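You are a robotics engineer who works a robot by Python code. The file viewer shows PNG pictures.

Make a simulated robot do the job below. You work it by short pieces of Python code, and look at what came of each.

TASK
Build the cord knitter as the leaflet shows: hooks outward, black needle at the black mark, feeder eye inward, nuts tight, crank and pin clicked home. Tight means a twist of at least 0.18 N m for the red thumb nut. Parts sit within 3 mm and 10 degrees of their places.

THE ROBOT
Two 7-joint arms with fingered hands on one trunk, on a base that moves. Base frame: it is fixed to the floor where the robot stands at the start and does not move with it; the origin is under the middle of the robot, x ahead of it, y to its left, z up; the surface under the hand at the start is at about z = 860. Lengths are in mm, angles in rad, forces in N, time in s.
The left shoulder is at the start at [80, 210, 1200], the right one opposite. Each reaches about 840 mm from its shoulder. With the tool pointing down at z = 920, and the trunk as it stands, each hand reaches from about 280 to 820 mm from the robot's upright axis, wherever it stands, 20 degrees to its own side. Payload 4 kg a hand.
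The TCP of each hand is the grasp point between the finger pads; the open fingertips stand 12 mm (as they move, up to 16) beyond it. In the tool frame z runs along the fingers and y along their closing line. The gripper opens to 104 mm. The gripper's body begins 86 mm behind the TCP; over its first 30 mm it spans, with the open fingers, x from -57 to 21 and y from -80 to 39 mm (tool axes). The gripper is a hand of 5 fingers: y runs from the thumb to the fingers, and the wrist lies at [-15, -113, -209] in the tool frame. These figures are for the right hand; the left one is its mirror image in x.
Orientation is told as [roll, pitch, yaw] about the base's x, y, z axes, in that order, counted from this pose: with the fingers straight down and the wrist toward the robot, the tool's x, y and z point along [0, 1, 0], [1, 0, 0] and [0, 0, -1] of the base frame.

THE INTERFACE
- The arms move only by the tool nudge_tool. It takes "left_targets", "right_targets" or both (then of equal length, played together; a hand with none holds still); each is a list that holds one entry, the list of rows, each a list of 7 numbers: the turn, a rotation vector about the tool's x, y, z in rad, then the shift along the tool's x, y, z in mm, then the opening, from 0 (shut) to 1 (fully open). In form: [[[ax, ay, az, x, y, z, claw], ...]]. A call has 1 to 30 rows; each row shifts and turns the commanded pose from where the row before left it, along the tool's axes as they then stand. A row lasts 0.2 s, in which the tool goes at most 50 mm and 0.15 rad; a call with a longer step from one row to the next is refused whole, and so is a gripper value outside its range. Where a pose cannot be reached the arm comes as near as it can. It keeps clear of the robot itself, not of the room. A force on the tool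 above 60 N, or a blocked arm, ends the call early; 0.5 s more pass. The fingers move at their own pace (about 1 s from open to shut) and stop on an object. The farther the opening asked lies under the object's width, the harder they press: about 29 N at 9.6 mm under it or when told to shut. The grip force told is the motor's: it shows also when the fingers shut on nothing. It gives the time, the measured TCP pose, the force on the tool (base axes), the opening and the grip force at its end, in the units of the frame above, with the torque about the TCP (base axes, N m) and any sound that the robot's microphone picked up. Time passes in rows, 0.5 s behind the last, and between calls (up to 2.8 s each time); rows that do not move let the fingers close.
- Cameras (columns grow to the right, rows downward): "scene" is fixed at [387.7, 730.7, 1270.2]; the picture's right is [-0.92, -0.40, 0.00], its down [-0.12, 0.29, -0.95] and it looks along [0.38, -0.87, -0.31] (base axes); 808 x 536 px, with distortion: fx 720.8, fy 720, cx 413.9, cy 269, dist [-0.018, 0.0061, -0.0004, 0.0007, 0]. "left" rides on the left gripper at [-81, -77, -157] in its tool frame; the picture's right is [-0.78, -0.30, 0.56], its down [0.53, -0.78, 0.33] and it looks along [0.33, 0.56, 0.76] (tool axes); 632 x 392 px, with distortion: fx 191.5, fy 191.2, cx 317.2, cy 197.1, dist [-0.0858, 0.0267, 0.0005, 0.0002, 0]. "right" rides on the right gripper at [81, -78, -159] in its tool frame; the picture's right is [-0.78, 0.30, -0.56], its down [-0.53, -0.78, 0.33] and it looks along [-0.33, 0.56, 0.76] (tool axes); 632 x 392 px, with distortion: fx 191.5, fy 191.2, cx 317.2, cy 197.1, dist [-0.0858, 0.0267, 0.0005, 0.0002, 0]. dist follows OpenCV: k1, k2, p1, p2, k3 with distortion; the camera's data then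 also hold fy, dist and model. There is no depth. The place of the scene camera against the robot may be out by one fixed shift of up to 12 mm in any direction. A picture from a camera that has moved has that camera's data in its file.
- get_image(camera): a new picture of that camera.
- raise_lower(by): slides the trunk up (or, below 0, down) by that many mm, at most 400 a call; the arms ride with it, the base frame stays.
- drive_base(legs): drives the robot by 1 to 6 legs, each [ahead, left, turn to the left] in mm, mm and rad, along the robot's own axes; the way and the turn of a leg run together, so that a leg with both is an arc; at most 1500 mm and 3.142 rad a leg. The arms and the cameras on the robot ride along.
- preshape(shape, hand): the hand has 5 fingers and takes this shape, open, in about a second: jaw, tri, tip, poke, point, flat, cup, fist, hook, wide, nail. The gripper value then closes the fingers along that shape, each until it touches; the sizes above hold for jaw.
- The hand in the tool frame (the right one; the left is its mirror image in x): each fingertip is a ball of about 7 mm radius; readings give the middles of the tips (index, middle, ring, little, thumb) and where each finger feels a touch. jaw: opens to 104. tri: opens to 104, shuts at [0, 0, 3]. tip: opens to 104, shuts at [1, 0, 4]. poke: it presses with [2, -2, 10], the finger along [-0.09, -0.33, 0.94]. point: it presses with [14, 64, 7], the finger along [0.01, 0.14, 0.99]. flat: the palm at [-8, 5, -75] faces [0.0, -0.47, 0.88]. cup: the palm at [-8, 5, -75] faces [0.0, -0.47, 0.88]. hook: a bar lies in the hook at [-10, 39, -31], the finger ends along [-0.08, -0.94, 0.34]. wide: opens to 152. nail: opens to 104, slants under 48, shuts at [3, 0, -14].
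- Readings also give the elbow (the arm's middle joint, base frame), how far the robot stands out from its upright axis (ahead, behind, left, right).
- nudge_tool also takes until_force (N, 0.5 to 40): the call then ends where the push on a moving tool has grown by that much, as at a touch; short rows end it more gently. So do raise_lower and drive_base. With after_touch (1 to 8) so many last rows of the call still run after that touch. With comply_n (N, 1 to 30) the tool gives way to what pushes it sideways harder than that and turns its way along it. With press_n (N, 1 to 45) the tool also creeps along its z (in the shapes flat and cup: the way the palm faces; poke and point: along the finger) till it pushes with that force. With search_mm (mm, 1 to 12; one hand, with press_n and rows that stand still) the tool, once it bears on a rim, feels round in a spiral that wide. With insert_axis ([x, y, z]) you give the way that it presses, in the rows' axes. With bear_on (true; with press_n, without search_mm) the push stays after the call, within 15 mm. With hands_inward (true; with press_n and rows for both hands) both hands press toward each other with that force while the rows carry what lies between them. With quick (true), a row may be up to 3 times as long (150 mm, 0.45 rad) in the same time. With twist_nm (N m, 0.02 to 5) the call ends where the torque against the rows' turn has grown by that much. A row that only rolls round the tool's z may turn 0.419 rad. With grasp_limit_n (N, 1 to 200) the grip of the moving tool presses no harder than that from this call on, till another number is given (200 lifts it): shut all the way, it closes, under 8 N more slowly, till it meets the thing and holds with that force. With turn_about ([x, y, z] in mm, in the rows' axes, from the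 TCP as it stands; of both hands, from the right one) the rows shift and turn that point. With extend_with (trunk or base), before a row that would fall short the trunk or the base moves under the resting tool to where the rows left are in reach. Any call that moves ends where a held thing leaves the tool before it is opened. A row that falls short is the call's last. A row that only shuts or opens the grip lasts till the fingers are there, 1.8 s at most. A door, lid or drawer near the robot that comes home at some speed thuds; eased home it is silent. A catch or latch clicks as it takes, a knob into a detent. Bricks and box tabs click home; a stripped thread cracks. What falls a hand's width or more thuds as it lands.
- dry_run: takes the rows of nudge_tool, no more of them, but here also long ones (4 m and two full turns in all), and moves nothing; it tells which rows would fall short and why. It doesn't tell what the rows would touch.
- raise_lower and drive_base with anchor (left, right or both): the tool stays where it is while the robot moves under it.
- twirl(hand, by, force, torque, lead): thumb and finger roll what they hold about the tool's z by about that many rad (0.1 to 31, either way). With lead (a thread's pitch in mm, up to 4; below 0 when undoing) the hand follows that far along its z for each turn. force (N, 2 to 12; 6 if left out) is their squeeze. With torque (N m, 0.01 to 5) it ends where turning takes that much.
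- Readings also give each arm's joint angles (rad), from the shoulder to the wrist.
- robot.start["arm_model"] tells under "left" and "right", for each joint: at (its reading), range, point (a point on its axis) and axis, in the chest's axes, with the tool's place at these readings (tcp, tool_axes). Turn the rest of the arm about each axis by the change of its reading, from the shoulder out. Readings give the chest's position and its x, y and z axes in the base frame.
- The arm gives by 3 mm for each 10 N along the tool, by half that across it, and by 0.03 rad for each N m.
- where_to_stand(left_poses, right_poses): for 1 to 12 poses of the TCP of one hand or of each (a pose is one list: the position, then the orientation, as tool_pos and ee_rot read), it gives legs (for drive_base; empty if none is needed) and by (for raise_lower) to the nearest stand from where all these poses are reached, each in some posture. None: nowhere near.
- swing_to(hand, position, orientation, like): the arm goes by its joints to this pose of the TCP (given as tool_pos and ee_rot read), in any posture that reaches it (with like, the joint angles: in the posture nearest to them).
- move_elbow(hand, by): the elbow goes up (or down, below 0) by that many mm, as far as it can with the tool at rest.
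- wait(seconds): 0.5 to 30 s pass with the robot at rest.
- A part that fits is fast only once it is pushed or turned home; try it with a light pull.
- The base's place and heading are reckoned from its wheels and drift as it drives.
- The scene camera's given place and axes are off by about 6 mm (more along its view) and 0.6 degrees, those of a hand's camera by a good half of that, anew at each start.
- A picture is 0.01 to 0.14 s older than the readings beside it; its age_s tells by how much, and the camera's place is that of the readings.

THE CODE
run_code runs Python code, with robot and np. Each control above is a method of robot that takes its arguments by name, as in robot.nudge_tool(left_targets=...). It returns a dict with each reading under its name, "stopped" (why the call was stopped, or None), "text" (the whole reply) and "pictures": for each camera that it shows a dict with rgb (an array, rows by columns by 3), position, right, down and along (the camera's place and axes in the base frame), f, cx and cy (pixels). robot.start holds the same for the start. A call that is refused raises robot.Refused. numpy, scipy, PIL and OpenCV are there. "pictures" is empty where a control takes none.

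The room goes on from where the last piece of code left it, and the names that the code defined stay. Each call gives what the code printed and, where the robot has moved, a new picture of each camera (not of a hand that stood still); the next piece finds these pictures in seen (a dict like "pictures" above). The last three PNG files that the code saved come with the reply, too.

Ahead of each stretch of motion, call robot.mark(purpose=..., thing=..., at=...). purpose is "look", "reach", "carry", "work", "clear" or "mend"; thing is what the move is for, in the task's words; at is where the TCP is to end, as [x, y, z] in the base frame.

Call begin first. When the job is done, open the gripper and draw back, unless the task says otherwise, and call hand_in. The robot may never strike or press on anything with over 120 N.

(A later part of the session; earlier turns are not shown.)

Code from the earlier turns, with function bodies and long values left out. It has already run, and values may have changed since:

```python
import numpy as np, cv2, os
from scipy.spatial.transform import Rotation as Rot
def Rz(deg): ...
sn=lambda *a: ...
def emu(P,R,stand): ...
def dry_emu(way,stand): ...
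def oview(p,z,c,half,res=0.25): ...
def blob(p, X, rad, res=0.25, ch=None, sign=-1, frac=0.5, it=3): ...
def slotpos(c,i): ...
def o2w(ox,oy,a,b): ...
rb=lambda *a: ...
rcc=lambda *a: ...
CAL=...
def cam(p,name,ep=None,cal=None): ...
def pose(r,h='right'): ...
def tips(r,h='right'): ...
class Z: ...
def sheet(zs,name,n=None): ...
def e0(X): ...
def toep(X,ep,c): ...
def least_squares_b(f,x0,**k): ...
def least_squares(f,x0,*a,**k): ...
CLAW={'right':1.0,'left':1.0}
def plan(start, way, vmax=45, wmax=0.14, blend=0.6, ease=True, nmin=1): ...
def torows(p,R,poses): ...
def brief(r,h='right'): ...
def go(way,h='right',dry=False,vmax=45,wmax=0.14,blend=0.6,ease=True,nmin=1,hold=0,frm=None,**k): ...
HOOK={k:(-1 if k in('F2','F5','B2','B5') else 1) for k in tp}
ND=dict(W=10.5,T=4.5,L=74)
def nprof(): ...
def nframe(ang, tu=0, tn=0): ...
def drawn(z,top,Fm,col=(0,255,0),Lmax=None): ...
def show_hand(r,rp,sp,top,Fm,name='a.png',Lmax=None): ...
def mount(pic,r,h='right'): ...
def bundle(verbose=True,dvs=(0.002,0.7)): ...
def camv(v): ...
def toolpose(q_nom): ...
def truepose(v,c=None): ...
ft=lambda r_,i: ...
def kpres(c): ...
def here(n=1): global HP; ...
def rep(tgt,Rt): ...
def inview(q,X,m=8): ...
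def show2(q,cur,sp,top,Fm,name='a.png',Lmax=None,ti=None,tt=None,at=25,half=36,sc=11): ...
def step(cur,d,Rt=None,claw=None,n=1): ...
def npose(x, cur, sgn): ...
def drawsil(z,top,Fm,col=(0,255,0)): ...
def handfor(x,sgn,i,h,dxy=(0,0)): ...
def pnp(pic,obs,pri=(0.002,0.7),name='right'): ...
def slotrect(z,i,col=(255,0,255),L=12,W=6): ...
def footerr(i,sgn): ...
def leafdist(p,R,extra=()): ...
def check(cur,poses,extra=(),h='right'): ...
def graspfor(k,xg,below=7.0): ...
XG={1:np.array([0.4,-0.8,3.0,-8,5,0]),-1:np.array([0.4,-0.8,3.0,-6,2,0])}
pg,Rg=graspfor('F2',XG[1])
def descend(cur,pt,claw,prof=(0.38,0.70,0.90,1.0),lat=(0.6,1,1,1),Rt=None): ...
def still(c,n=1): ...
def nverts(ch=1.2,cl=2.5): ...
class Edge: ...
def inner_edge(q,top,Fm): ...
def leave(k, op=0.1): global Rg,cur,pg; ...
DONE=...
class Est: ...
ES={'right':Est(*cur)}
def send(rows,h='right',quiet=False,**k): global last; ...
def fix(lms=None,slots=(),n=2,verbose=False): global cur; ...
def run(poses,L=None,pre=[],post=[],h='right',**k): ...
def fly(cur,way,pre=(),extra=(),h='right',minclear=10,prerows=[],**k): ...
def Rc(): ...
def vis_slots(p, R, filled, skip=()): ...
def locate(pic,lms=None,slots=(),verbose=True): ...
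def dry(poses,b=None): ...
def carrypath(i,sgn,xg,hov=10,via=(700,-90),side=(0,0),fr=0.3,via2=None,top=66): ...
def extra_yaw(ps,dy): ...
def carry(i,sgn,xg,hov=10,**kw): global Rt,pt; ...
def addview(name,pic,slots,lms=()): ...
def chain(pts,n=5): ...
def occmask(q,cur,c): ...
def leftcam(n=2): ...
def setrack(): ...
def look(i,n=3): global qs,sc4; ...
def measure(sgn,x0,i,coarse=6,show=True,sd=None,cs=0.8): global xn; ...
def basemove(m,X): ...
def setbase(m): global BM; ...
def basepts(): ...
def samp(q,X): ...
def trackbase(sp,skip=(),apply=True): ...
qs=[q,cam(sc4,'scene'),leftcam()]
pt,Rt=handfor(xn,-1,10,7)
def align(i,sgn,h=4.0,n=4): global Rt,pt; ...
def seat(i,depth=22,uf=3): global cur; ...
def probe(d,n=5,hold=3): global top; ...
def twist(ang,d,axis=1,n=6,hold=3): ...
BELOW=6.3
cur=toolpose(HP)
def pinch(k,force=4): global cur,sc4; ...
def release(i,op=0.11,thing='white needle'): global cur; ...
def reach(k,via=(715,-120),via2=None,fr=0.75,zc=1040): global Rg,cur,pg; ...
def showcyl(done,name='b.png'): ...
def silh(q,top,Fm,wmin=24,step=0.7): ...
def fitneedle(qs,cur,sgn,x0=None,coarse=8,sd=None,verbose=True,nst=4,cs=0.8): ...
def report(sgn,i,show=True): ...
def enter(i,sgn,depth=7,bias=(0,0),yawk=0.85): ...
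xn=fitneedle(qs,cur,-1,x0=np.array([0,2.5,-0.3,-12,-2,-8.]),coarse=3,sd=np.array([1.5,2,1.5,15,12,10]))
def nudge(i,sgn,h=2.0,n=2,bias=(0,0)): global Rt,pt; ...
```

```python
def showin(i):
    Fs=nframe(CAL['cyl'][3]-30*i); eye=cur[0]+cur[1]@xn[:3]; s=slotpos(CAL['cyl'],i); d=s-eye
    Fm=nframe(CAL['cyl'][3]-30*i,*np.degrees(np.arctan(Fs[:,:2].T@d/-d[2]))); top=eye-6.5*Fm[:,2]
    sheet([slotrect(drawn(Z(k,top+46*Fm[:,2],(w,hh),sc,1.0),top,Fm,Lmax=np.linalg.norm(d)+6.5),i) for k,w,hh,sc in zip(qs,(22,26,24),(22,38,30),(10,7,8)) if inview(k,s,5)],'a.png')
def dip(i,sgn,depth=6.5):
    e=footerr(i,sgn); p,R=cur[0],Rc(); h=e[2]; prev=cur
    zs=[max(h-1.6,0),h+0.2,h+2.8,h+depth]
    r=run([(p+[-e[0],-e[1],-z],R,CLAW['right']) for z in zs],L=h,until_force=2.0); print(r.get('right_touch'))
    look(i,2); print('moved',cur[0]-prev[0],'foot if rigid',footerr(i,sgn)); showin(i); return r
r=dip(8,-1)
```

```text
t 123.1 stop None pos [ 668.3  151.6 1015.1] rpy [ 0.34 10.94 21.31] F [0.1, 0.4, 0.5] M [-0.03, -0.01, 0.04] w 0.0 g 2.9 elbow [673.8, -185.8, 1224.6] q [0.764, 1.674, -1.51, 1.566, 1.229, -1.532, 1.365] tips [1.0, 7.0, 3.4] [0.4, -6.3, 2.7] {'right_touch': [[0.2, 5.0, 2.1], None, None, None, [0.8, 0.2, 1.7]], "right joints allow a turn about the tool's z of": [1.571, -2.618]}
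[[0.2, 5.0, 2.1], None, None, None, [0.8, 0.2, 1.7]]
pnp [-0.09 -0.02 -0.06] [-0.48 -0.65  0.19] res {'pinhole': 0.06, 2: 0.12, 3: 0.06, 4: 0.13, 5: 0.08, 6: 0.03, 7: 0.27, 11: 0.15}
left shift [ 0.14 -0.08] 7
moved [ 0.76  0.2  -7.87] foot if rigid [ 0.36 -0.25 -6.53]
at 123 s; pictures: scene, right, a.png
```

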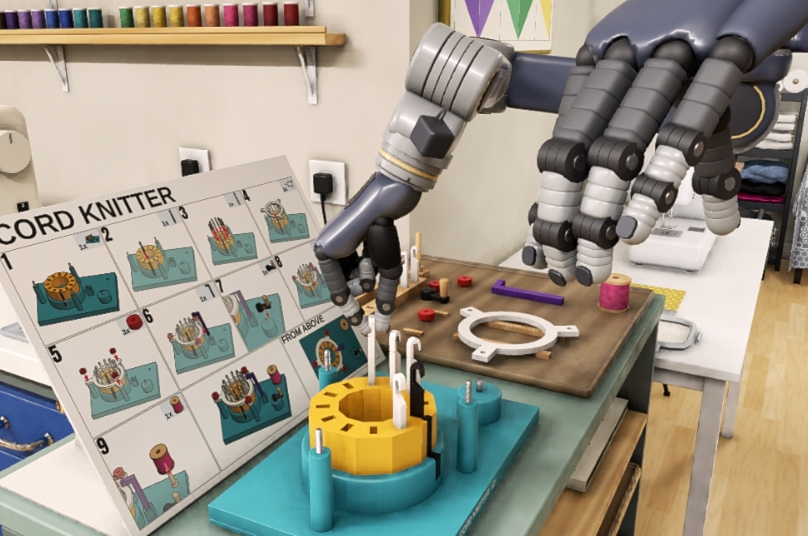

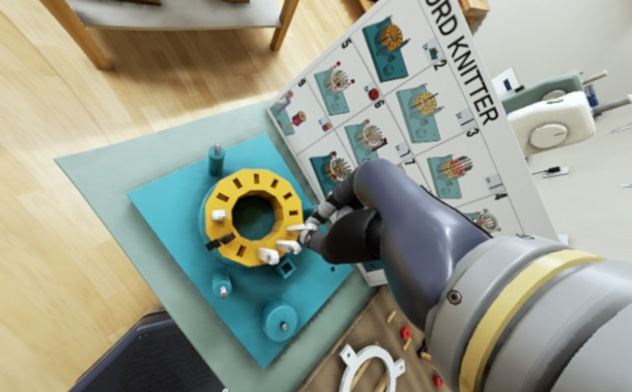

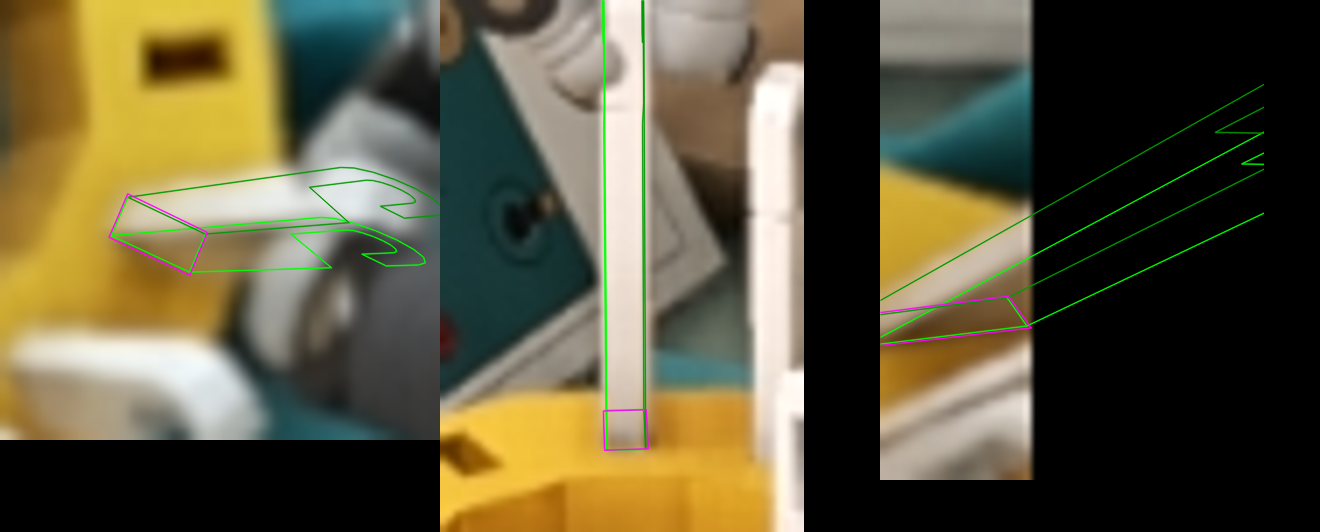

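```python
robot.mark(purpose='carry',thing='white needle',at=(cur[0]-[0,0,8]).tolist())
def seat(i,depth=22,uf=3):
    global cur
    eye=cur[0]+cur[1]@xn[:3]; e=slotpos(CAL['cyl'],i)-eye; dz=-e[2]-(70.5-depth); p,R=cur[0],Rc()
    pr=zip((0.3,0.62,0.87,1),(0.5,1,1,1)) if dz>12 else zip((0.4,0.8,1),(0.6,1,1))
    poses=[(p+[b*e[0],b*e[1],-a*dz],R,CLAW['right']) for a,b in pr]
    r=run(poses,until_force=uf); print(r.get('right_touch'))
    here(1); cur=toolpose(HP); ES['right'].upd(cur[0],0.6); print('eye over slot',cur[0]+cur[1]@xn[:3]-slotpos(CAL['cyl'],i)); return r
XG[-1]=np.array([0.0,1.0,2.3,-14,0,-2])
r=seat(8,14)
if not r['stopped']:
    release(8); reach('F4'); showcyl(DONE); q=pinch('F4')
```

```text
t 124.1 stop None pos [ 669.4  150.9 1006.5] rpy [ 0.34 11.   21.31] F [0.1, -0.2, 0.8] M [0.01, 0.02, 0.02] w 0.0 g 2.8 elbow [674.9, -187.3, 1221.4] q [0.768, 1.658, -1.52, 1.567, 1.213, -1.52, 1.365] tips [1.0, 7.0, 3.4] [0.4, -6.3, 2.7] {'right_touch': [[-0.4, 4.8, 1.5], None, None, None, [1.1, -0.4, 0.6]], "right joints allow a turn about the tool's z of": [1.745, -2.618]}
[[-0.4, 4.8, 1.5], None, None, None, [1.1, -0.4, 0.6]]
eye over slot [-0.68  0.57 56.01]
shift [3.58 1.73 0.  ]
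t 125.0 stop None pos [ 669.7  152.  1009.4] rpy [ 0.34 11.   21.31] F [-1.3, -1.0, -0.5] M [0.0, 0.04, -0.01] w 10.6 g 0.1 elbow [673.1, -186.6, 1219.0] q [0.766, 1.66, -1.517, 1.56, 1.216, -1.52, 1.358] tips [0.4, 12.8, 3.3] [-0.2, -12.2, 2.9] {'right_touch': [[-0.1, 9.1, 2.4], None, None, None, None], "right joints allow a turn about the tool's z of": [1.571, -2.618]}
[[-0.1, 9.1, 2.4], None, None, None, None]
Traceback (most recent call last):
  File "code79", line 13, in <module>
    release(8); reach('F4'); showcyl(DONE); q=pinch('F4')
    ~~~~~~~^^^
  File "code71", line 8, in release
    if t and any(a is not None for a in t): raise RuntimeError('still touching')
                                            ^^^^^^^^^^^^^^^^^^^^^^^^^^^^^^^^^^^^
RuntimeError: still touching
at 126 s; pictures: scene, right
```

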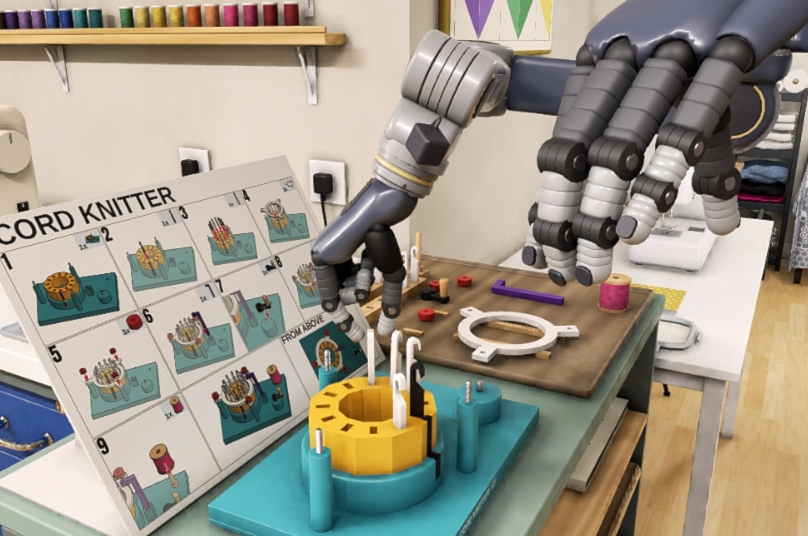

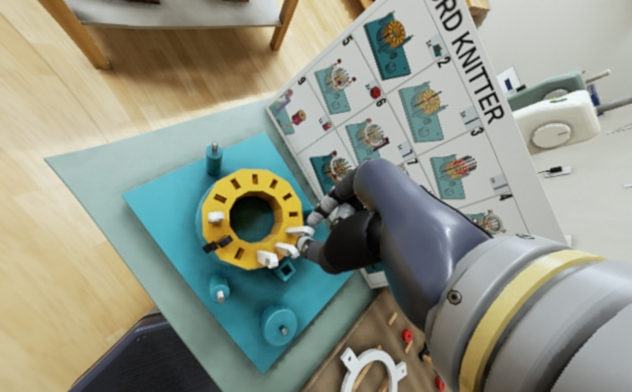

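```python
w=robot.wait(seconds=0.5); print(w.get('right_touch'),w['right_mean force']); last=w
showcyl(DONE+[8])
```

```text
None [0.09, 0.03, -0.27]
base [-0.08 -2.57  0.57] change [0.01 0.02 0.02] {'front': 0.27, 'left': 0.19, 's2': 0.1, 's3': 0.09, 's4': 0.1, 's5': 0.12, 's6': 0.12, 's7': 0.08, 'stud1': 0.09}
at 126 s; pictures: scene, b.png
```

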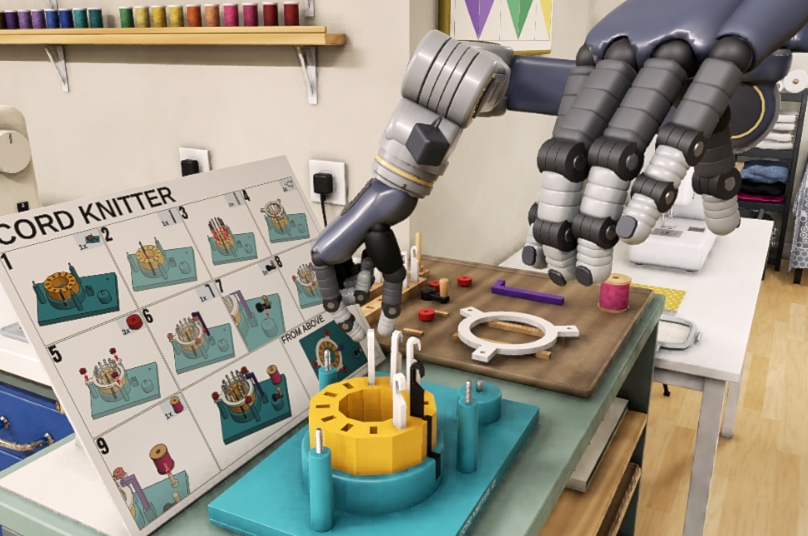

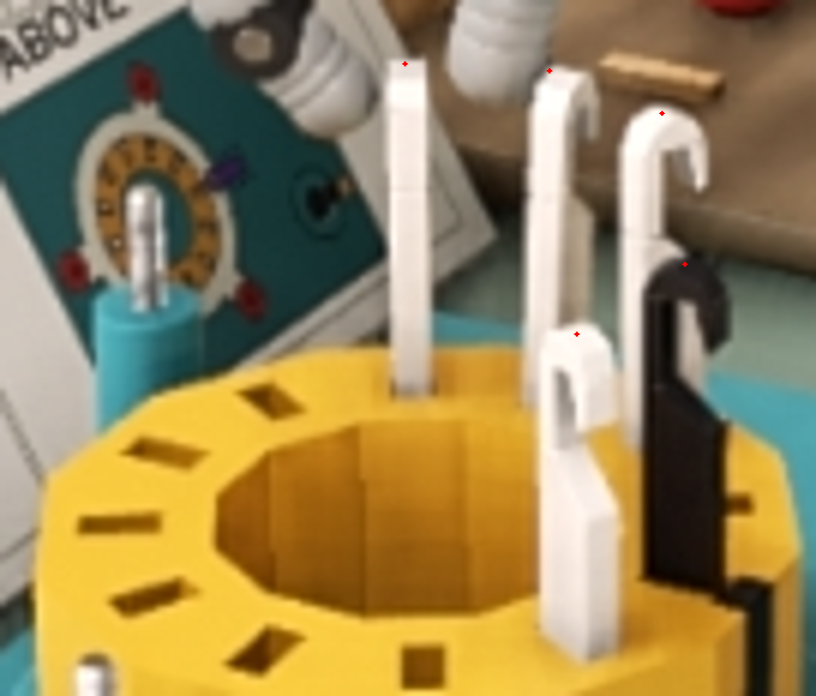

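```python
DONE.append(8); reach('F4'); q=pinch('F4')
carry(7,-1,XG[-1],side=(-10,0),via=(715,-95),fr=0.5,via2=(700,120,1.0),top=38,hov=9)
measure(-1,XG[-1],7,coarse=(10,9),cs=1.0)
```

```text
14 rows; leaflet clearance 75; every row is in reach
t 129.4 stop None pos [ 822.1 -302.7  962.2] rpy [-0.29 14.04 81.93] F [-0.7, 1.0, 0.0] M [0.0, -0.06, 0.03] w 15.6 g 0.0 elbow [545.0, -455.2, 1137.8] q [1.829, 1.393, -1.309, 1.197, 1.672, -1.578, -1.145] tips [1.2, 15.1, 3.5] [-0.2, -16.3, 2.7] {"right joints allow a turn about the tool's z of": [2.269, -1.745]}
hover err [-1.03  1.16 21.14] [-0.09  0.04  0.22] est e [-0.42  0.47 -0.89]
err [-1.63  0.2   0.34]
t 132.0 stop None pos [ 824.2 -302.4  942.6] rpy [-0.29 13.92 81.76] F [0.0, 0.7, 1.2] M [0.03, 0.02, 0.02] w 0.4 g 4.7 elbow [543.7, -453.8, 1125.3] q [1.827, 1.353, -1.323, 1.185, 1.642, -1.55, -1.168] tips [0.8, 8.9, 5.3] [0.2, -8.9, 3.8] {'right_touch': [[1.2, 3.4, 4.8], None, None, None, [0.3, -2.7, 1.4]], "right joints allow a turn about the tool's z of": [4.712, -1.745]}
[[1.2, 3.4, 4.8], None, None, None, [0.3, -2.7, 1.4]]
err [0.6  0.16 1.06]
17 rows; leaflet clearance 76; every row is in reach
t 135.9 stop None pos [ 688.7  165.7 1034.5] rpy [-0.17 14.21 53.8 ] F [0.5, 0.4, -0.1] M [-0.01, 0.04, 0.02] w 0.4 g 4.0 elbow [675.7, -189.5, 1229.1] q [0.787, 1.681, -1.461, 1.388, 1.431, -1.37, 0.611] tips [0.8, 8.9, 5.3] [-0.7, -8.2, 3.7] {'right_touch': [[1.0, 3.7, 4.1], None, None, None, [1.1, -1.8, 2.8]], "right joints allow a turn about the tool's z of": [1.745, -1.745]}
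[[1.0, 3.7, 4.1], None, None, None, [1.1, -1.8, 2.8]]
pnp [-0.02  0.03 -0.07] [-0.1  -1.07  0.84] res {'pinhole': 0.05, 2: 0.01, 3: 0.07, 4: 0.27, 5: 0.15, 6: 0.13, 11: 0.34}
left shift [-0.56 -0.  ] 7
x [ 0.06  0.75  4.71 -8.03 -0.07 -5.7 ] scores [ 7.9  12.2   6.98] foot in tool [ 0.46 10.59 74.52]
foot - slot: world [-5.04 -8.54  7.03] radial,tangent [ 0.62 -9.89] lean r,t [-0.35 -6.31] yaw err 3.6
hand err [ 0.22 -1.7  -0.13] [-0.26  0.24 -0.04] est e [ 0.15 -0.71 -0.05]
at 136 s; pictures: scene, right, a.png
```

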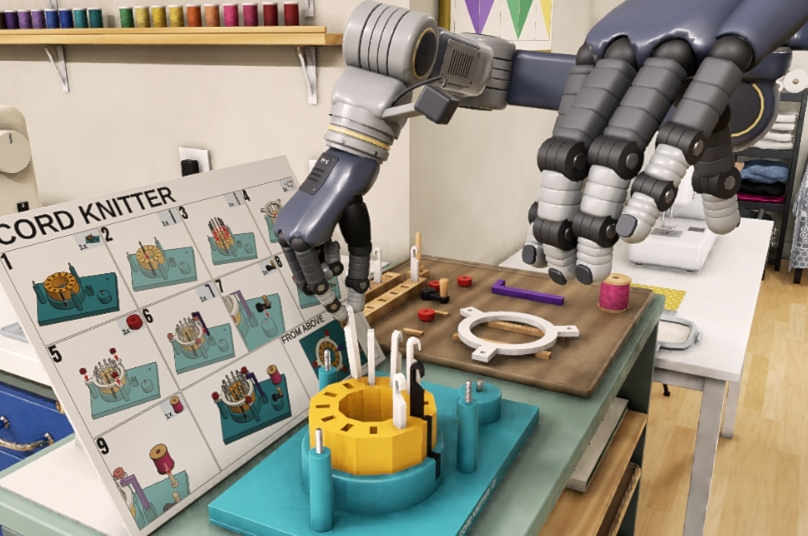

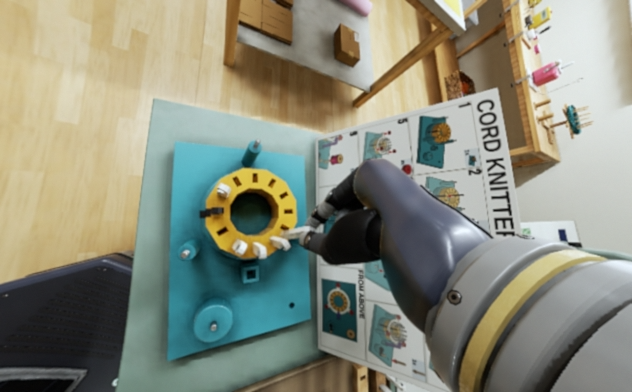

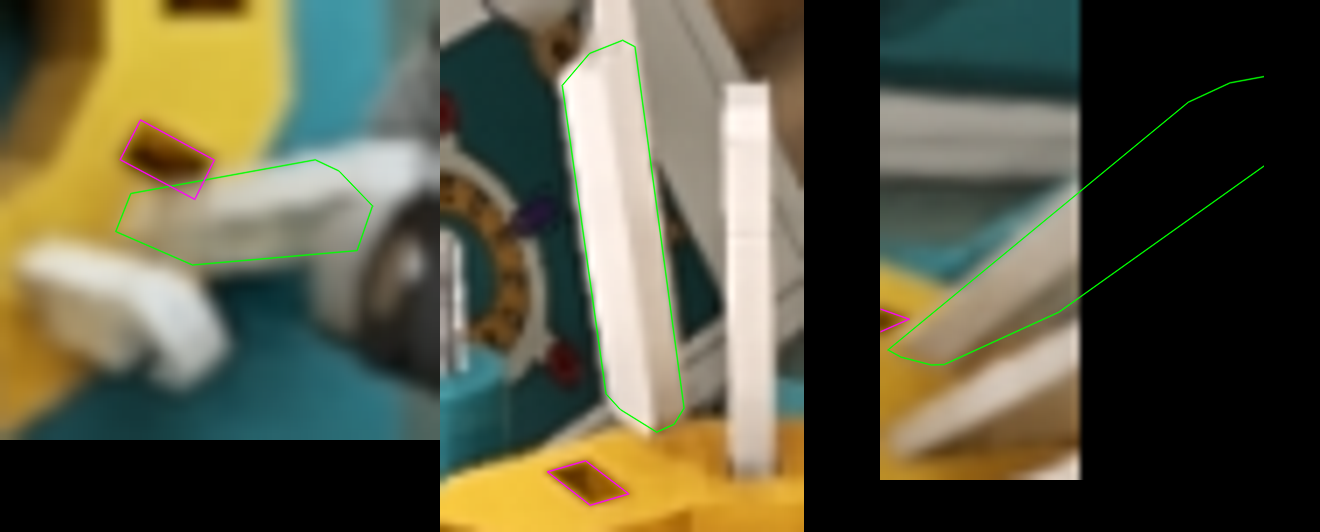

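```python
def terr(i,sgn):
    Fs=nframe(CAL['cyl'][3]-30*i); e=footerr(i,sgn); Fm=npose(xn,cur,sgn)[1]; return e@Fs[:,0],e@Fs[:,1],e[2],np.degrees(np.arcsin(Fm[:,0]@Fs[:,1]))
align(7,-1,4.5,3)
measure(-1,xn,7,coarse=4)
```

```text
t 136.9 stop None pos [ 690.   166.8 1033.3] rpy [-0.17  8.14 50.13] F [-0.4, 0.2, -0.1] M [-0.02, 0.01, -0.01] w 0.4 g 3.8 elbow [673.7, -204.9, 1231.0] q [0.836, 1.689, -1.491, 1.501, 1.337, -1.286, 0.764] tips [0.8, 8.9, 5.3] [1.2, -8.2, 4.0] {'right_touch': [[0.8, 3.9, 4.0], None, None, None, [1.3, -1.7, 3.2]], "right joints allow a turn about the tool's z of": [1.92, -1.92]}
[[0.8, 3.9, 4.0], None, None, None, [1.3, -1.7, 3.2]]
pnp [ 0.03  0.   -0.08] [ 0.09  0.48 -0.13] res {'pinhole': 0.05, 3: 0.07, 4: 0.1, 5: 0.02, 6: 0.18, 11: 0.07}
left shift [ 0.2  -0.07] 6
x [ 0.4   0.92  5.68 -7.62 -1.4  -3.72] scores [ 8.42 12.72  8.41] foot in tool [-1.01 10.32 75.54]
foot - slot: world [ 1.47 -1.07  3.09] radial,tangent [ 1.82 -0.06] lean r,t [ 1.34 -0.72] yaw err -1.9
hand err [ 0.86  0.36 -0.45] [-0.13  0.2  -0.03] est e [ 0.65  0.18 -0.13]
at 137 s; pictures: scene, right, a.png
```

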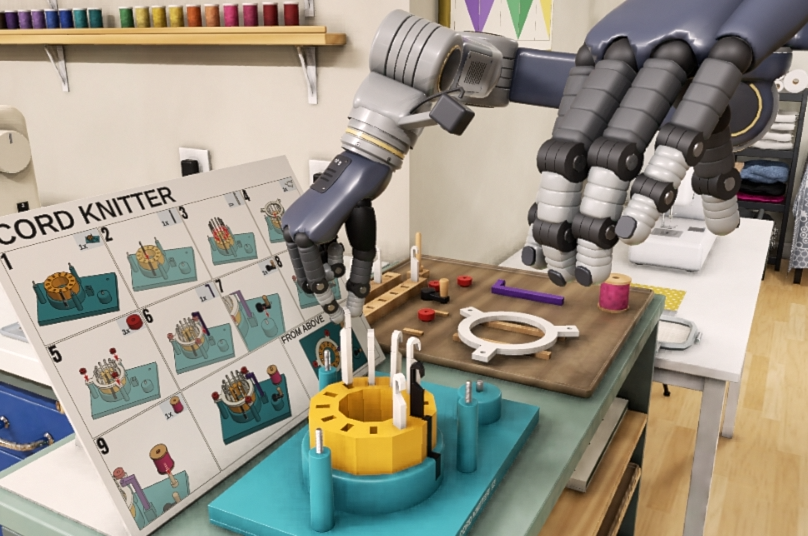

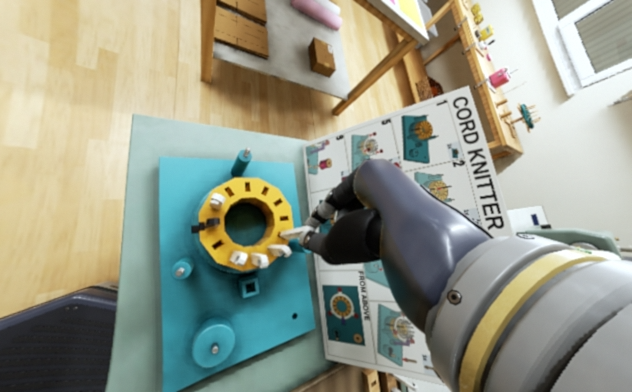

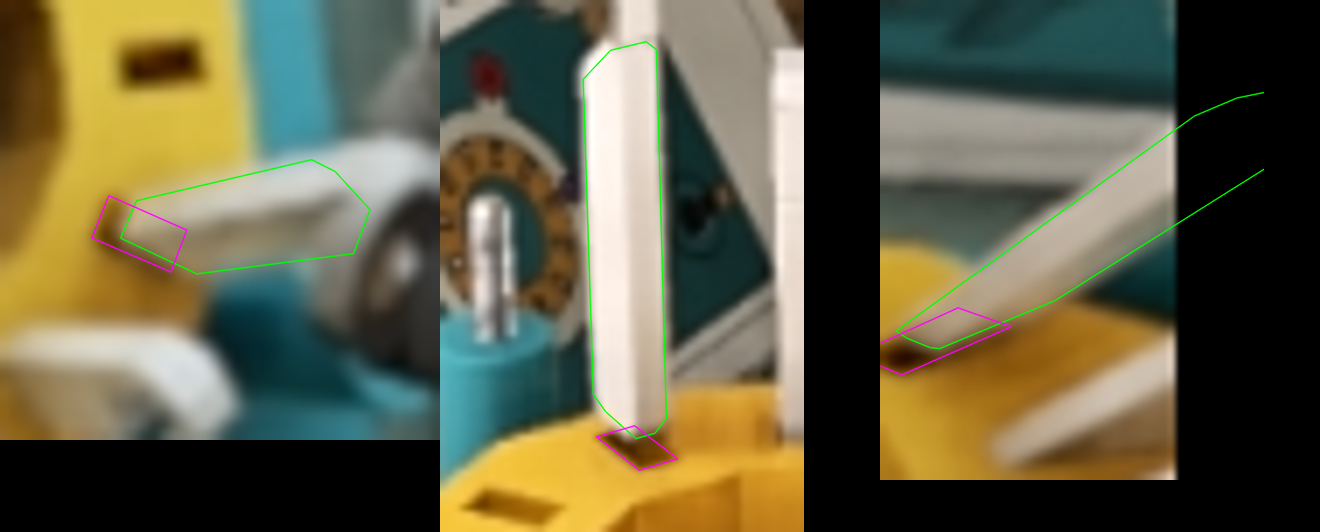

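```python
r=dip(7,-1)
```

```text
t 138.0 stop None pos [ 688.4  168.6 1022.3] rpy [-0.17  8.37 50.08] F [0.5, 0.1, -0.2] M [-0.01, 0.0, -0.01] w 0.4 g 3.5 elbow [676.4, -205.1, 1228.5] q [0.833, 1.67, -1.504, 1.504, 1.316, -1.276, 0.775] tips [0.8, 8.9, 5.3] [1.2, -8.2, 4.0] {'right_touch': [[1.0, 4.0, 3.4], None, None, None, [1.7, -1.8, 3.4]], "right joints allow a turn about the tool's z of": [1.92, -1.92]}
[[1.0, 4.0, 3.4], None, None, None, [1.7, -1.8, 3.4]]
pnp [ 0.02 -0.04 -0.01] [-0.02 -0.12 -0.41] res {'pinhole': 0.06, 3: 0.11, 4: 0.19, 5: 0.16, 6: 0.16, 11: 0.06}
left shift [ 0.09 -0.03] 6
moved [-1.13  1.53 -9.27] foot if rigid [ 0.33  0.25 -6.18]
at 138 s; pictures: scene, right, a.png
```

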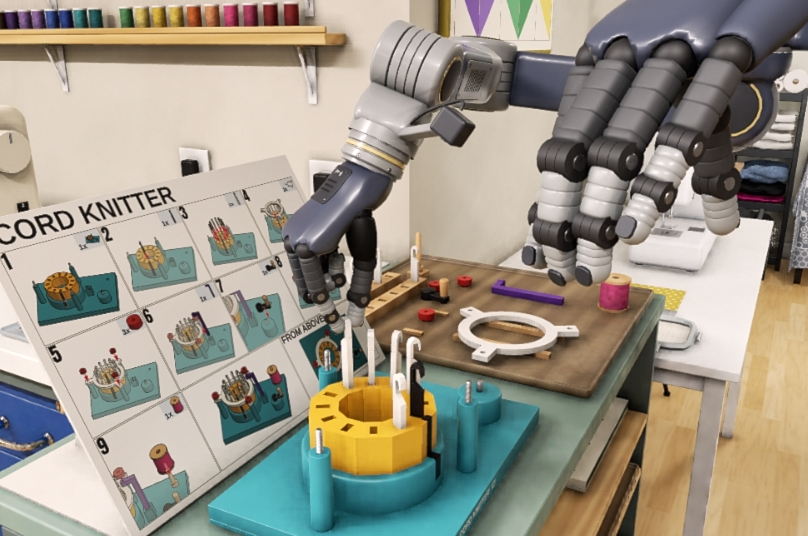

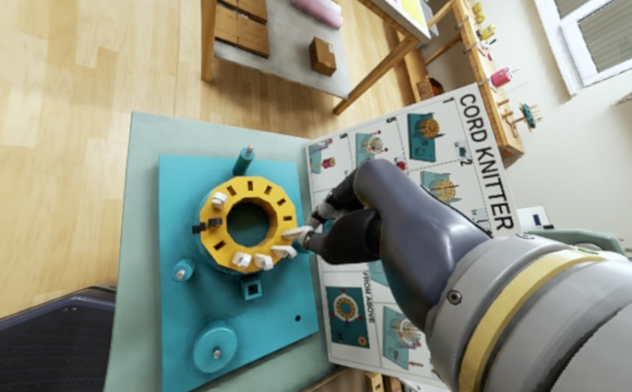

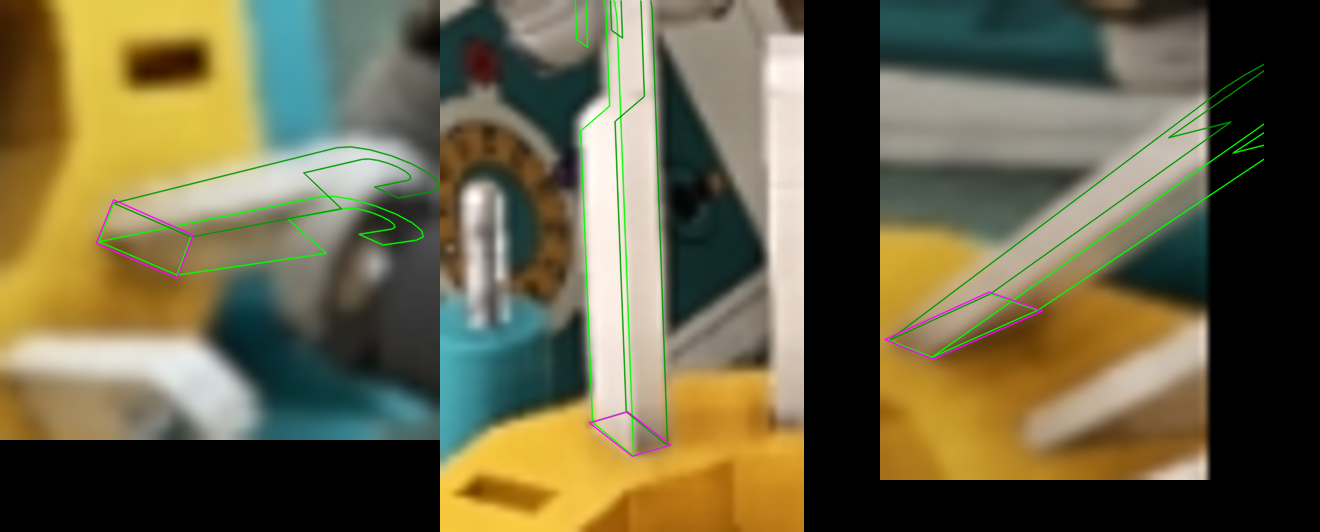

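```python
def release(i,op=0.11,thing='white needle'):
    global cur,last
    p,R=cur[0],Rc(); Fs=nframe(CAL['cyl'][3]-30*i); g=p+R@[0.4,-0.3,3.4]; sh=Fs[:,1]*((slotpos(CAL['cyl'],i)-g)@Fs[:,1]); print('shift',sh)
    robot.mark(purpose='clear',thing=thing,at=(p+sh+[0,0,30]).tolist())
    r=run([(p+0.6*sh,R,op),(p+sh+[0,0,1],R,op)],L=3,quiet=True); t=r.get('right_touch'); print(t)
    if t and any(a is not None for a in t): last=robot.wait(seconds=0.8); t=last.get('right_touch'); print(t)
    here(1); cur=toolpose(HP)
    if t and any(a is not None for a in t): raise RuntimeError('still touching')
    DONE.append(i)
def reach(k,via=(715,-120),via2=None,fr=0.75,zc=1040,app=(0,-4,48)):
    global cur,pg,Rg
    p,R=ES['right'].base(100); pg,Rg=graspfor(k,XG[-HOOK[k]],BELOW)
    robot.mark(purpose='reach',thing='white needle',at=pg.tolist())
    rv=Rot.from_matrix(R.T@Rg).as_rotvec(); Rf=lambda f:R@Rot.from_rotvec(f*rv).as_matrix()
    pre=[(p+[0,0,9],R,CLAW['right'])]; way=[(np.array([p[0],p[1],max(p[2]+25,zc)]),R,0.12)]
    if via2: way+=[(np.array([via2[0],via2[1],zc+5]),Rf(via2[2]),0.14)]
    way+=[(np.array([via[0],via[1],1030]),Rf(fr),0.16),(pg+np.array(app),Rg,0.16),(pg+[0,0,22],Rg,0.16)]
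    r=fly(cur,way,pre=pre,blend=0.5,wmax=0.148,quiet=True)
    fix(); print('hover err',cur[0]-pg,np.degrees(Rot.from_matrix(cur[1]@Rg.T).as_rotvec()),'est e',ES['right'].e)
BELOW=5.8; XG[-1]=np.array([0.2,0.8,3.0,-8,0,-3])
pg_,Rg_=graspfor('B0',XG[-1],BELOW); print([round(leafdist(pg_+[0,0,h],Rg_)) for h in(0,22,48,90)])
r=seat(7,18)
if not r['stopped']:
    release(7); reach('B0',via=(745,-185),app=(-8,-18,42),fr=0.9); showcyl(DONE); q=pinch('B0')
```

```text
[38, 30, 22, 16]
t 139.0 stop None pos [ 689.8  168.  1010.7] rpy [-0.17  8.37 50.08] F [0.0, -0.3, 0.1] M [-0.04, 0.03, 0.02] w 0.4 g 4.1 elbow [677.4, -205.5, 1220.5] q [0.84, 1.648, -1.518, 1.511, 1.295, -1.258, 0.777] tips [0.8, 8.9, 5.3] [1.2, -8.2, 4.0] {'right_touch': [[1.3, 3.4, 3.9], None, None, None, [0.9, -2.1, 2.6]], "right joints allow a turn about the tool's z of": [1.92, -1.92]}
[[1.3, 3.4, 3.9], None, None, None, [0.9, -2.1, 2.6]]
eye over slot [ 1.27 -0.03 53.84]
shift [0.11 0.16 0.  ]
None
14 rows; leaflet clearance 30; every row is in reach
hover err [-0.06  2.48 21.75] [-0.29 -0.02  0.02] est e [-0.02  1.34 -0.22]
base [-0.06 -2.58  0.57] change [ 0.02 -0.01 -0.01] {'front': 0.26, 'left': 0.19, 'rightedge': 0.12, 's2': 0.09, 's3': 0.09, 's4': 0.1, 's5': 0.12, 's6': 0.13, 'stud1': 0.09}
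err [-0.18 -0.25  0.95]
t 146.2 stop None pos [ 889.7 -166.4  943.2] rpy [-0.29  8.02 80.73] F [-0.2, 0.0, -0.2] M [0.0, -0.03, -0.04] w 2.8 g 3.8 elbow [616.1, -379.5, 1140.2] q [1.475, 1.381, -1.339, 0.965, 1.71, -1.381, -1.047] tips [1.0, 7.0, 4.5] [0.5, -7.7, 3.2] {'right_touch': [[0.1, 3.7, 1.0], None, None, None, [0.2, -1.8, 1.7]], "right joints allow a turn about the tool's z of": [3.491, -0.698]}
[[0.1, 3.7, 1.0], None, None, None, [0.2, -1.8, 1.7]]
err [ 0.56 -0.73 -0.36]
at 146 s; pictures: scene, right, b.png
```

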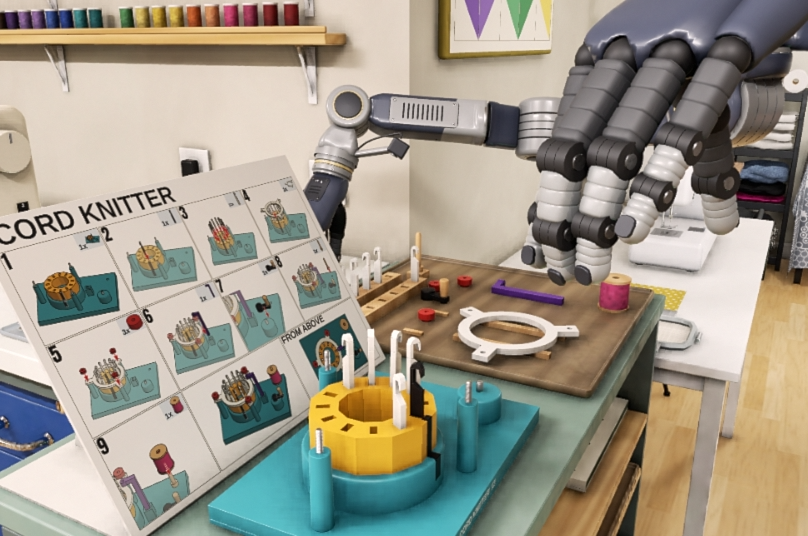

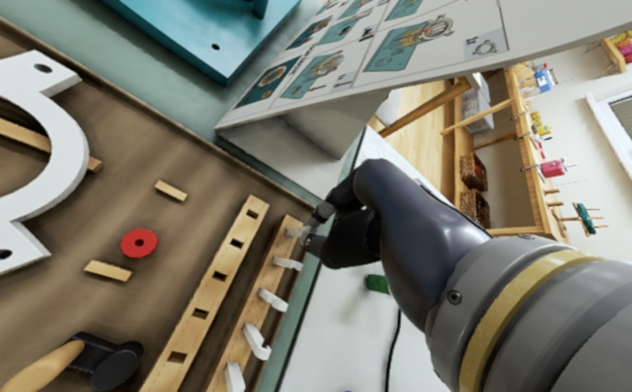

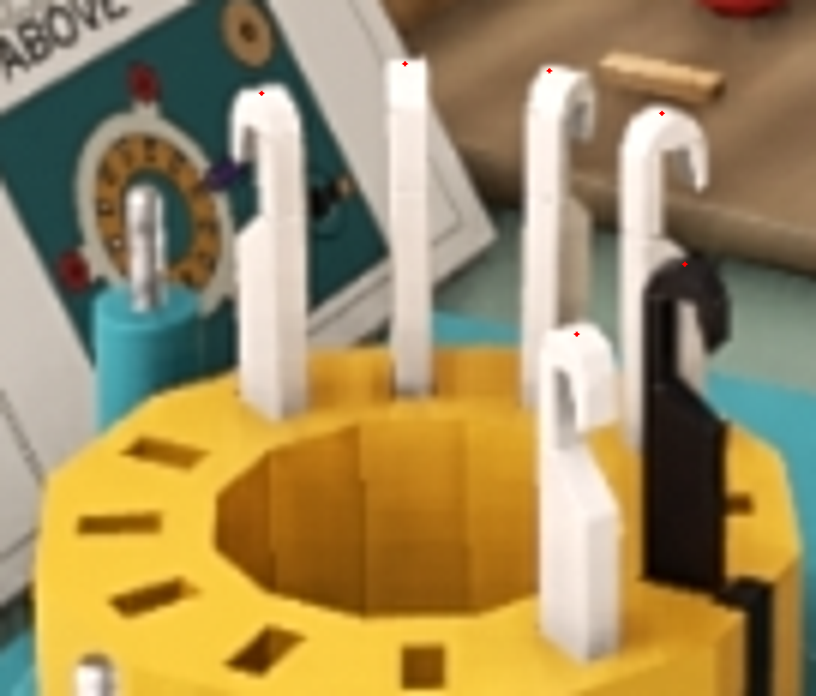

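```python
carry(6,-1,XG[-1],side=(-40,-18),via=(745,-140),fr=0.3,top=70,hov=9)
measure(-1,XG[-1],6,coarse=(12,9),cs=1.0)
```

```text
17 rows; leaflet clearance 25; every row is in reach
t 150.1 stop None pos [ 700.4  188.3 1035.1] rpy [-0.29  7.96 82.79] F [-0.1, -0.7, -0.2] M [-0.03, 0.0, 0.04] w 3.1 g 3.6 elbow [675.0, -197.6, 1211.5] q [0.801, 1.614, -1.408, 1.29, 1.573, -1.229, -0.024] tips [2.5, 6.9, 4.0] [1.1, -7.9, 2.4] {'right_touch': [[1.1, 4.3, -0.2], None, None, None, [1.2, -2.6, 1.5]], "right joints allow a turn about the tool's z of": [2.443, -1.222]}
[[1.1, 4.3, -0.2], None, None, None, [1.2, -2.6, 1.5]]
pnp [-0.04 -0.01 -0.  ] [-0.03 -0.26 -1.51] res {'pinhole': 0.09, 2: 0.17, 3: 0.28, 4: 0.09, 5: 0.24, 11: 0.35}
left shift [ 0.29 -0.22] 6
x [  0.26   0.87   0.97 -21.19  -0.25  -2.19] scores [ 6.35 12.11  8.61] foot in tool [ 0.45 26.35 66.71]
foot - slot: world [ 5.33 15.5  12.24] radial,tangent [ 4.19 15.85] lean r,t [ 0.86 13.04] yaw err -0.9
hand err [ 3.13 -0.77 -0.61] [-0.03 -0.12 -0.06] est e [ 1.75 -0.35 -0.27]
at 150 s; pictures: scene, right, a.png
```

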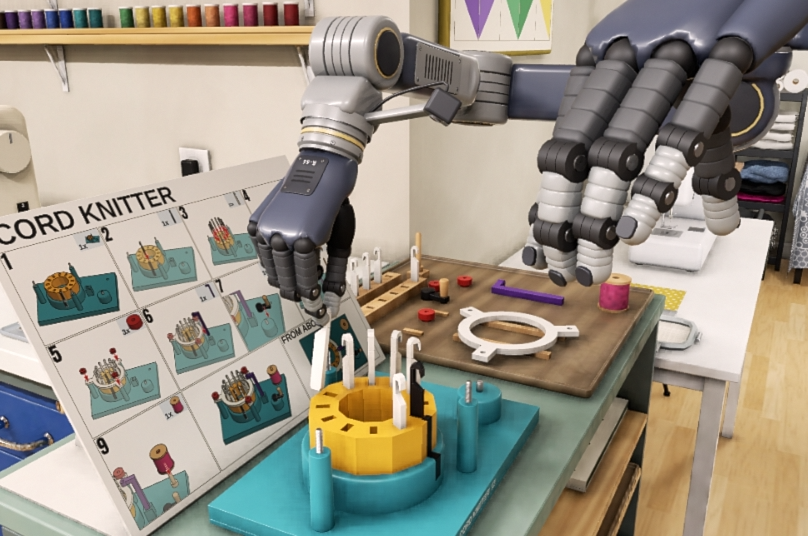

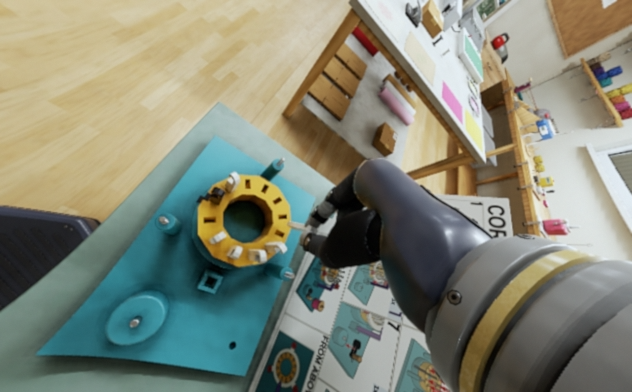

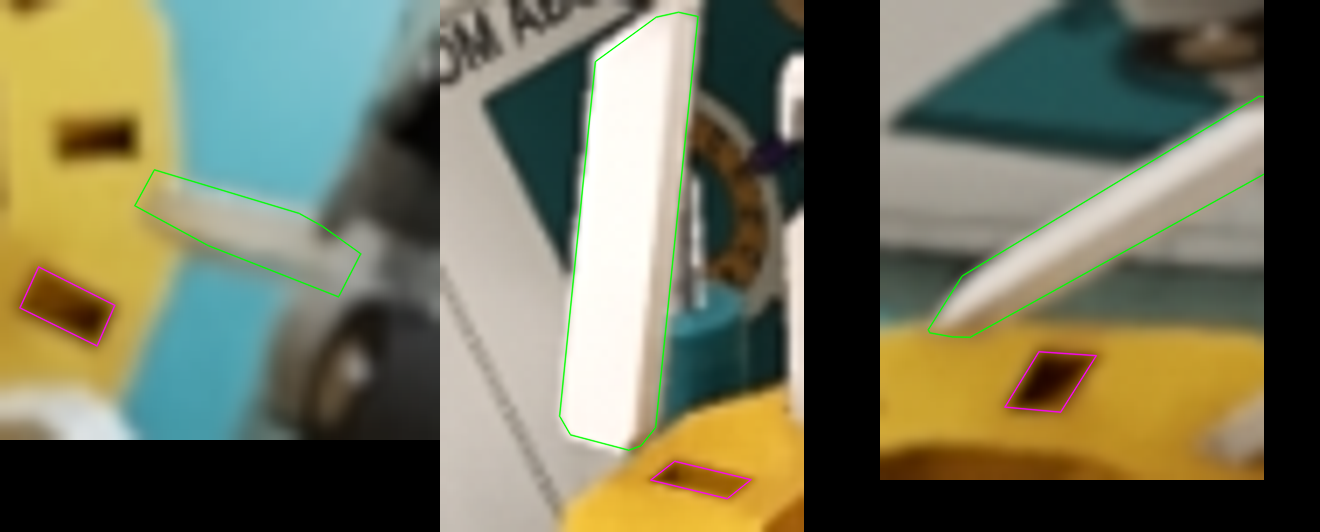

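```python
align(6,-1,4.5,4); measure(-1,xn,6,coarse=4); print(terr(6,-1))
```

```text
t 151.7 stop None pos [ 694.9  187.9 1028.6] rpy [-0.23 21.2  83.59] F [-0.5, 0.1, 0.3] M [-0.03, 0.03, 0.03] w 3.1 g 4.3 elbow [666.8, -141.3, 1225.4] q [0.62, 1.663, -1.459, 1.059, 1.614, -1.435, -0.082] tips [2.5, 6.9, 4.0] [1.1, -7.9, 2.4] {'right_touch': [[0.5, 4.3, 0.9], None, None, None, [0.7, -1.3, 0.9]], "right joints allow a turn about the tool's z of": [2.094, -0.873]}
[[0.5, 4.3, 0.9], None, None, None, [0.7, -1.3, 0.9]]
pnp [ 0.05 -0.01 -0.  ] [-0.09 -0.72 -0.97] res {'pinhole': 0.14, 2: 0.33, 3: 0.04, 4: 0.18, 5: 0.05, 11: 0.33}
left shift [ 0.06 -0.08] 5
x [  0.1    1.2    1.57 -20.17  -1.09  -2.77] scores [ 7.52 12.43  8.59] foot in tool [-0.62 25.52 67.73]
foot - slot: world [ 0.26 -2.02  4.36] radial,tangent [ 0.41 -1.99] lean r,t [ 0.7  -1.08] yaw err 0.7
hand err [-0.68 -0.7   0.51] [-0.05  0.    0.  ] est e [-0.47 -0.43  0.26]
(np.float64(0.4070890006345651), np.float64(-1.994921750149279), np.float64(4.355541021539807), np.float64(0.7312893539529637))
at 152 s; pictures: scene, right, a.png
```

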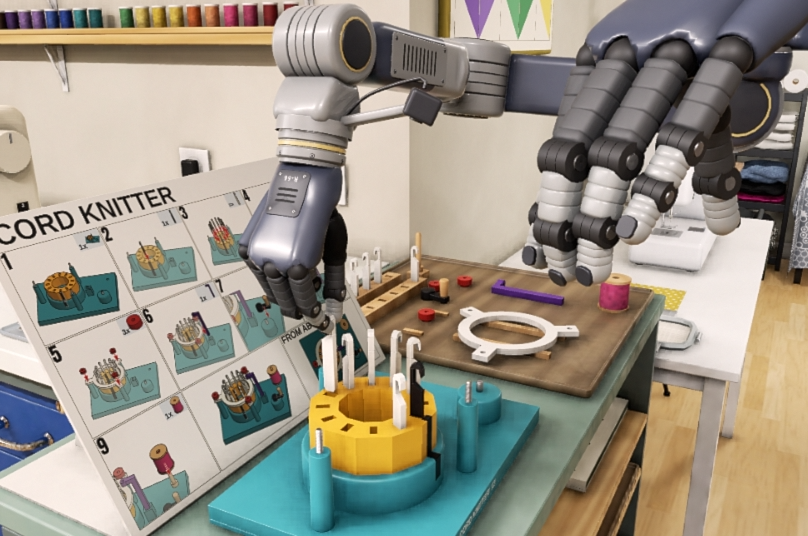

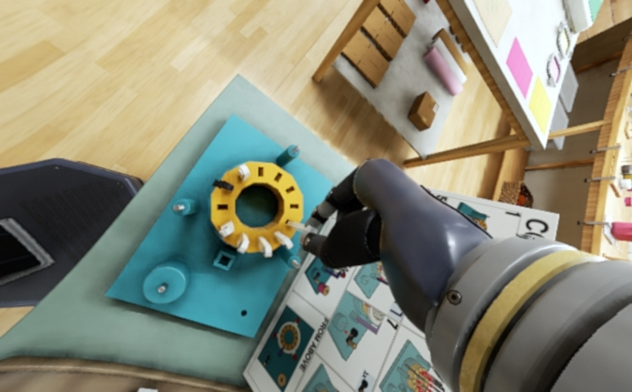

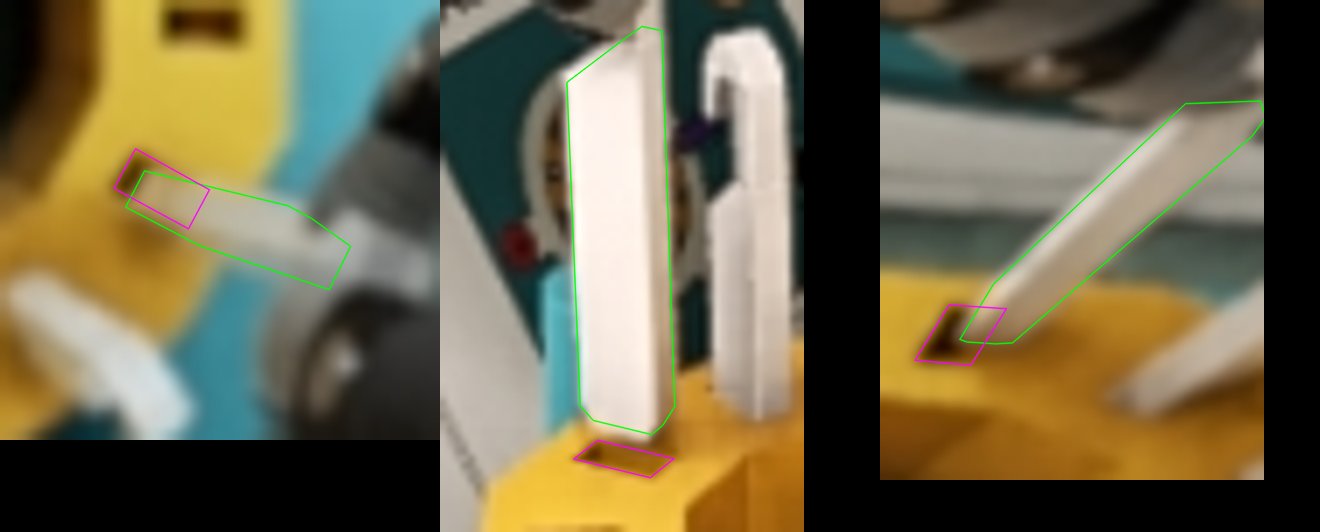

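```python
nudge(6,-1,2.3); measure(-1,xn,6,coarse=3); print(terr(6,-1))
```

```text
t 152.4 stop None pos [ 693.7  190.8 1027.8] rpy [-0.23 21.31 83.59] F [-0.2, -0.1, -0.9] M [-0.01, 0.01, 0.04] w 3.1 g 4.6 elbow [667.7, -139.6, 1223.4] q [0.616, 1.658, -1.461, 1.061, 1.611, -1.431, -0.079] tips [2.5, 6.9, 4.0] [1.1, -7.9, 2.4] {'right_touch': [[0.6, 4.1, 0.8], None, None, None, [0.4, -2.6, 0.8]], "right joints allow a turn about the tool's z of": [2.094, -0.873]}
[[0.6, 4.1, 0.8], None, None, None, [0.4, -2.6, 0.8]]
pnp [-0.04  0.03  0.04] [ 0.57 -0.21 -0.48] res {'pinhole': 0.04, 2: 0.13, 3: 0.1, 4: 0.16, 5: 0.12, 11: 0.61}
left shift [ 0.13 -0.09] 5
x [  0.33   1.23   1.4  -19.92  -1.17  -3.4 ] scores [ 7.23 12.73  8.41] foot in tool [-0.36 25.29 67.66]
foot - slot: world [-1.46 -0.66  1.29] radial,tangent [-1.41 -0.77] lean r,t [ 0.75 -1.44] yaw err 1.3
hand err [-1.26 -0.34 -1.17] [-0.17 -0.05 -0.03] est e [-1.24 -0.39 -0.43]
(np.float64(-1.4063079803128702), np.float64(-0.7687316168073071), np.float64(1.2869822855559505), np.float64(1.3396975224582723))
at 152 s; pictures: scene, a.png
```

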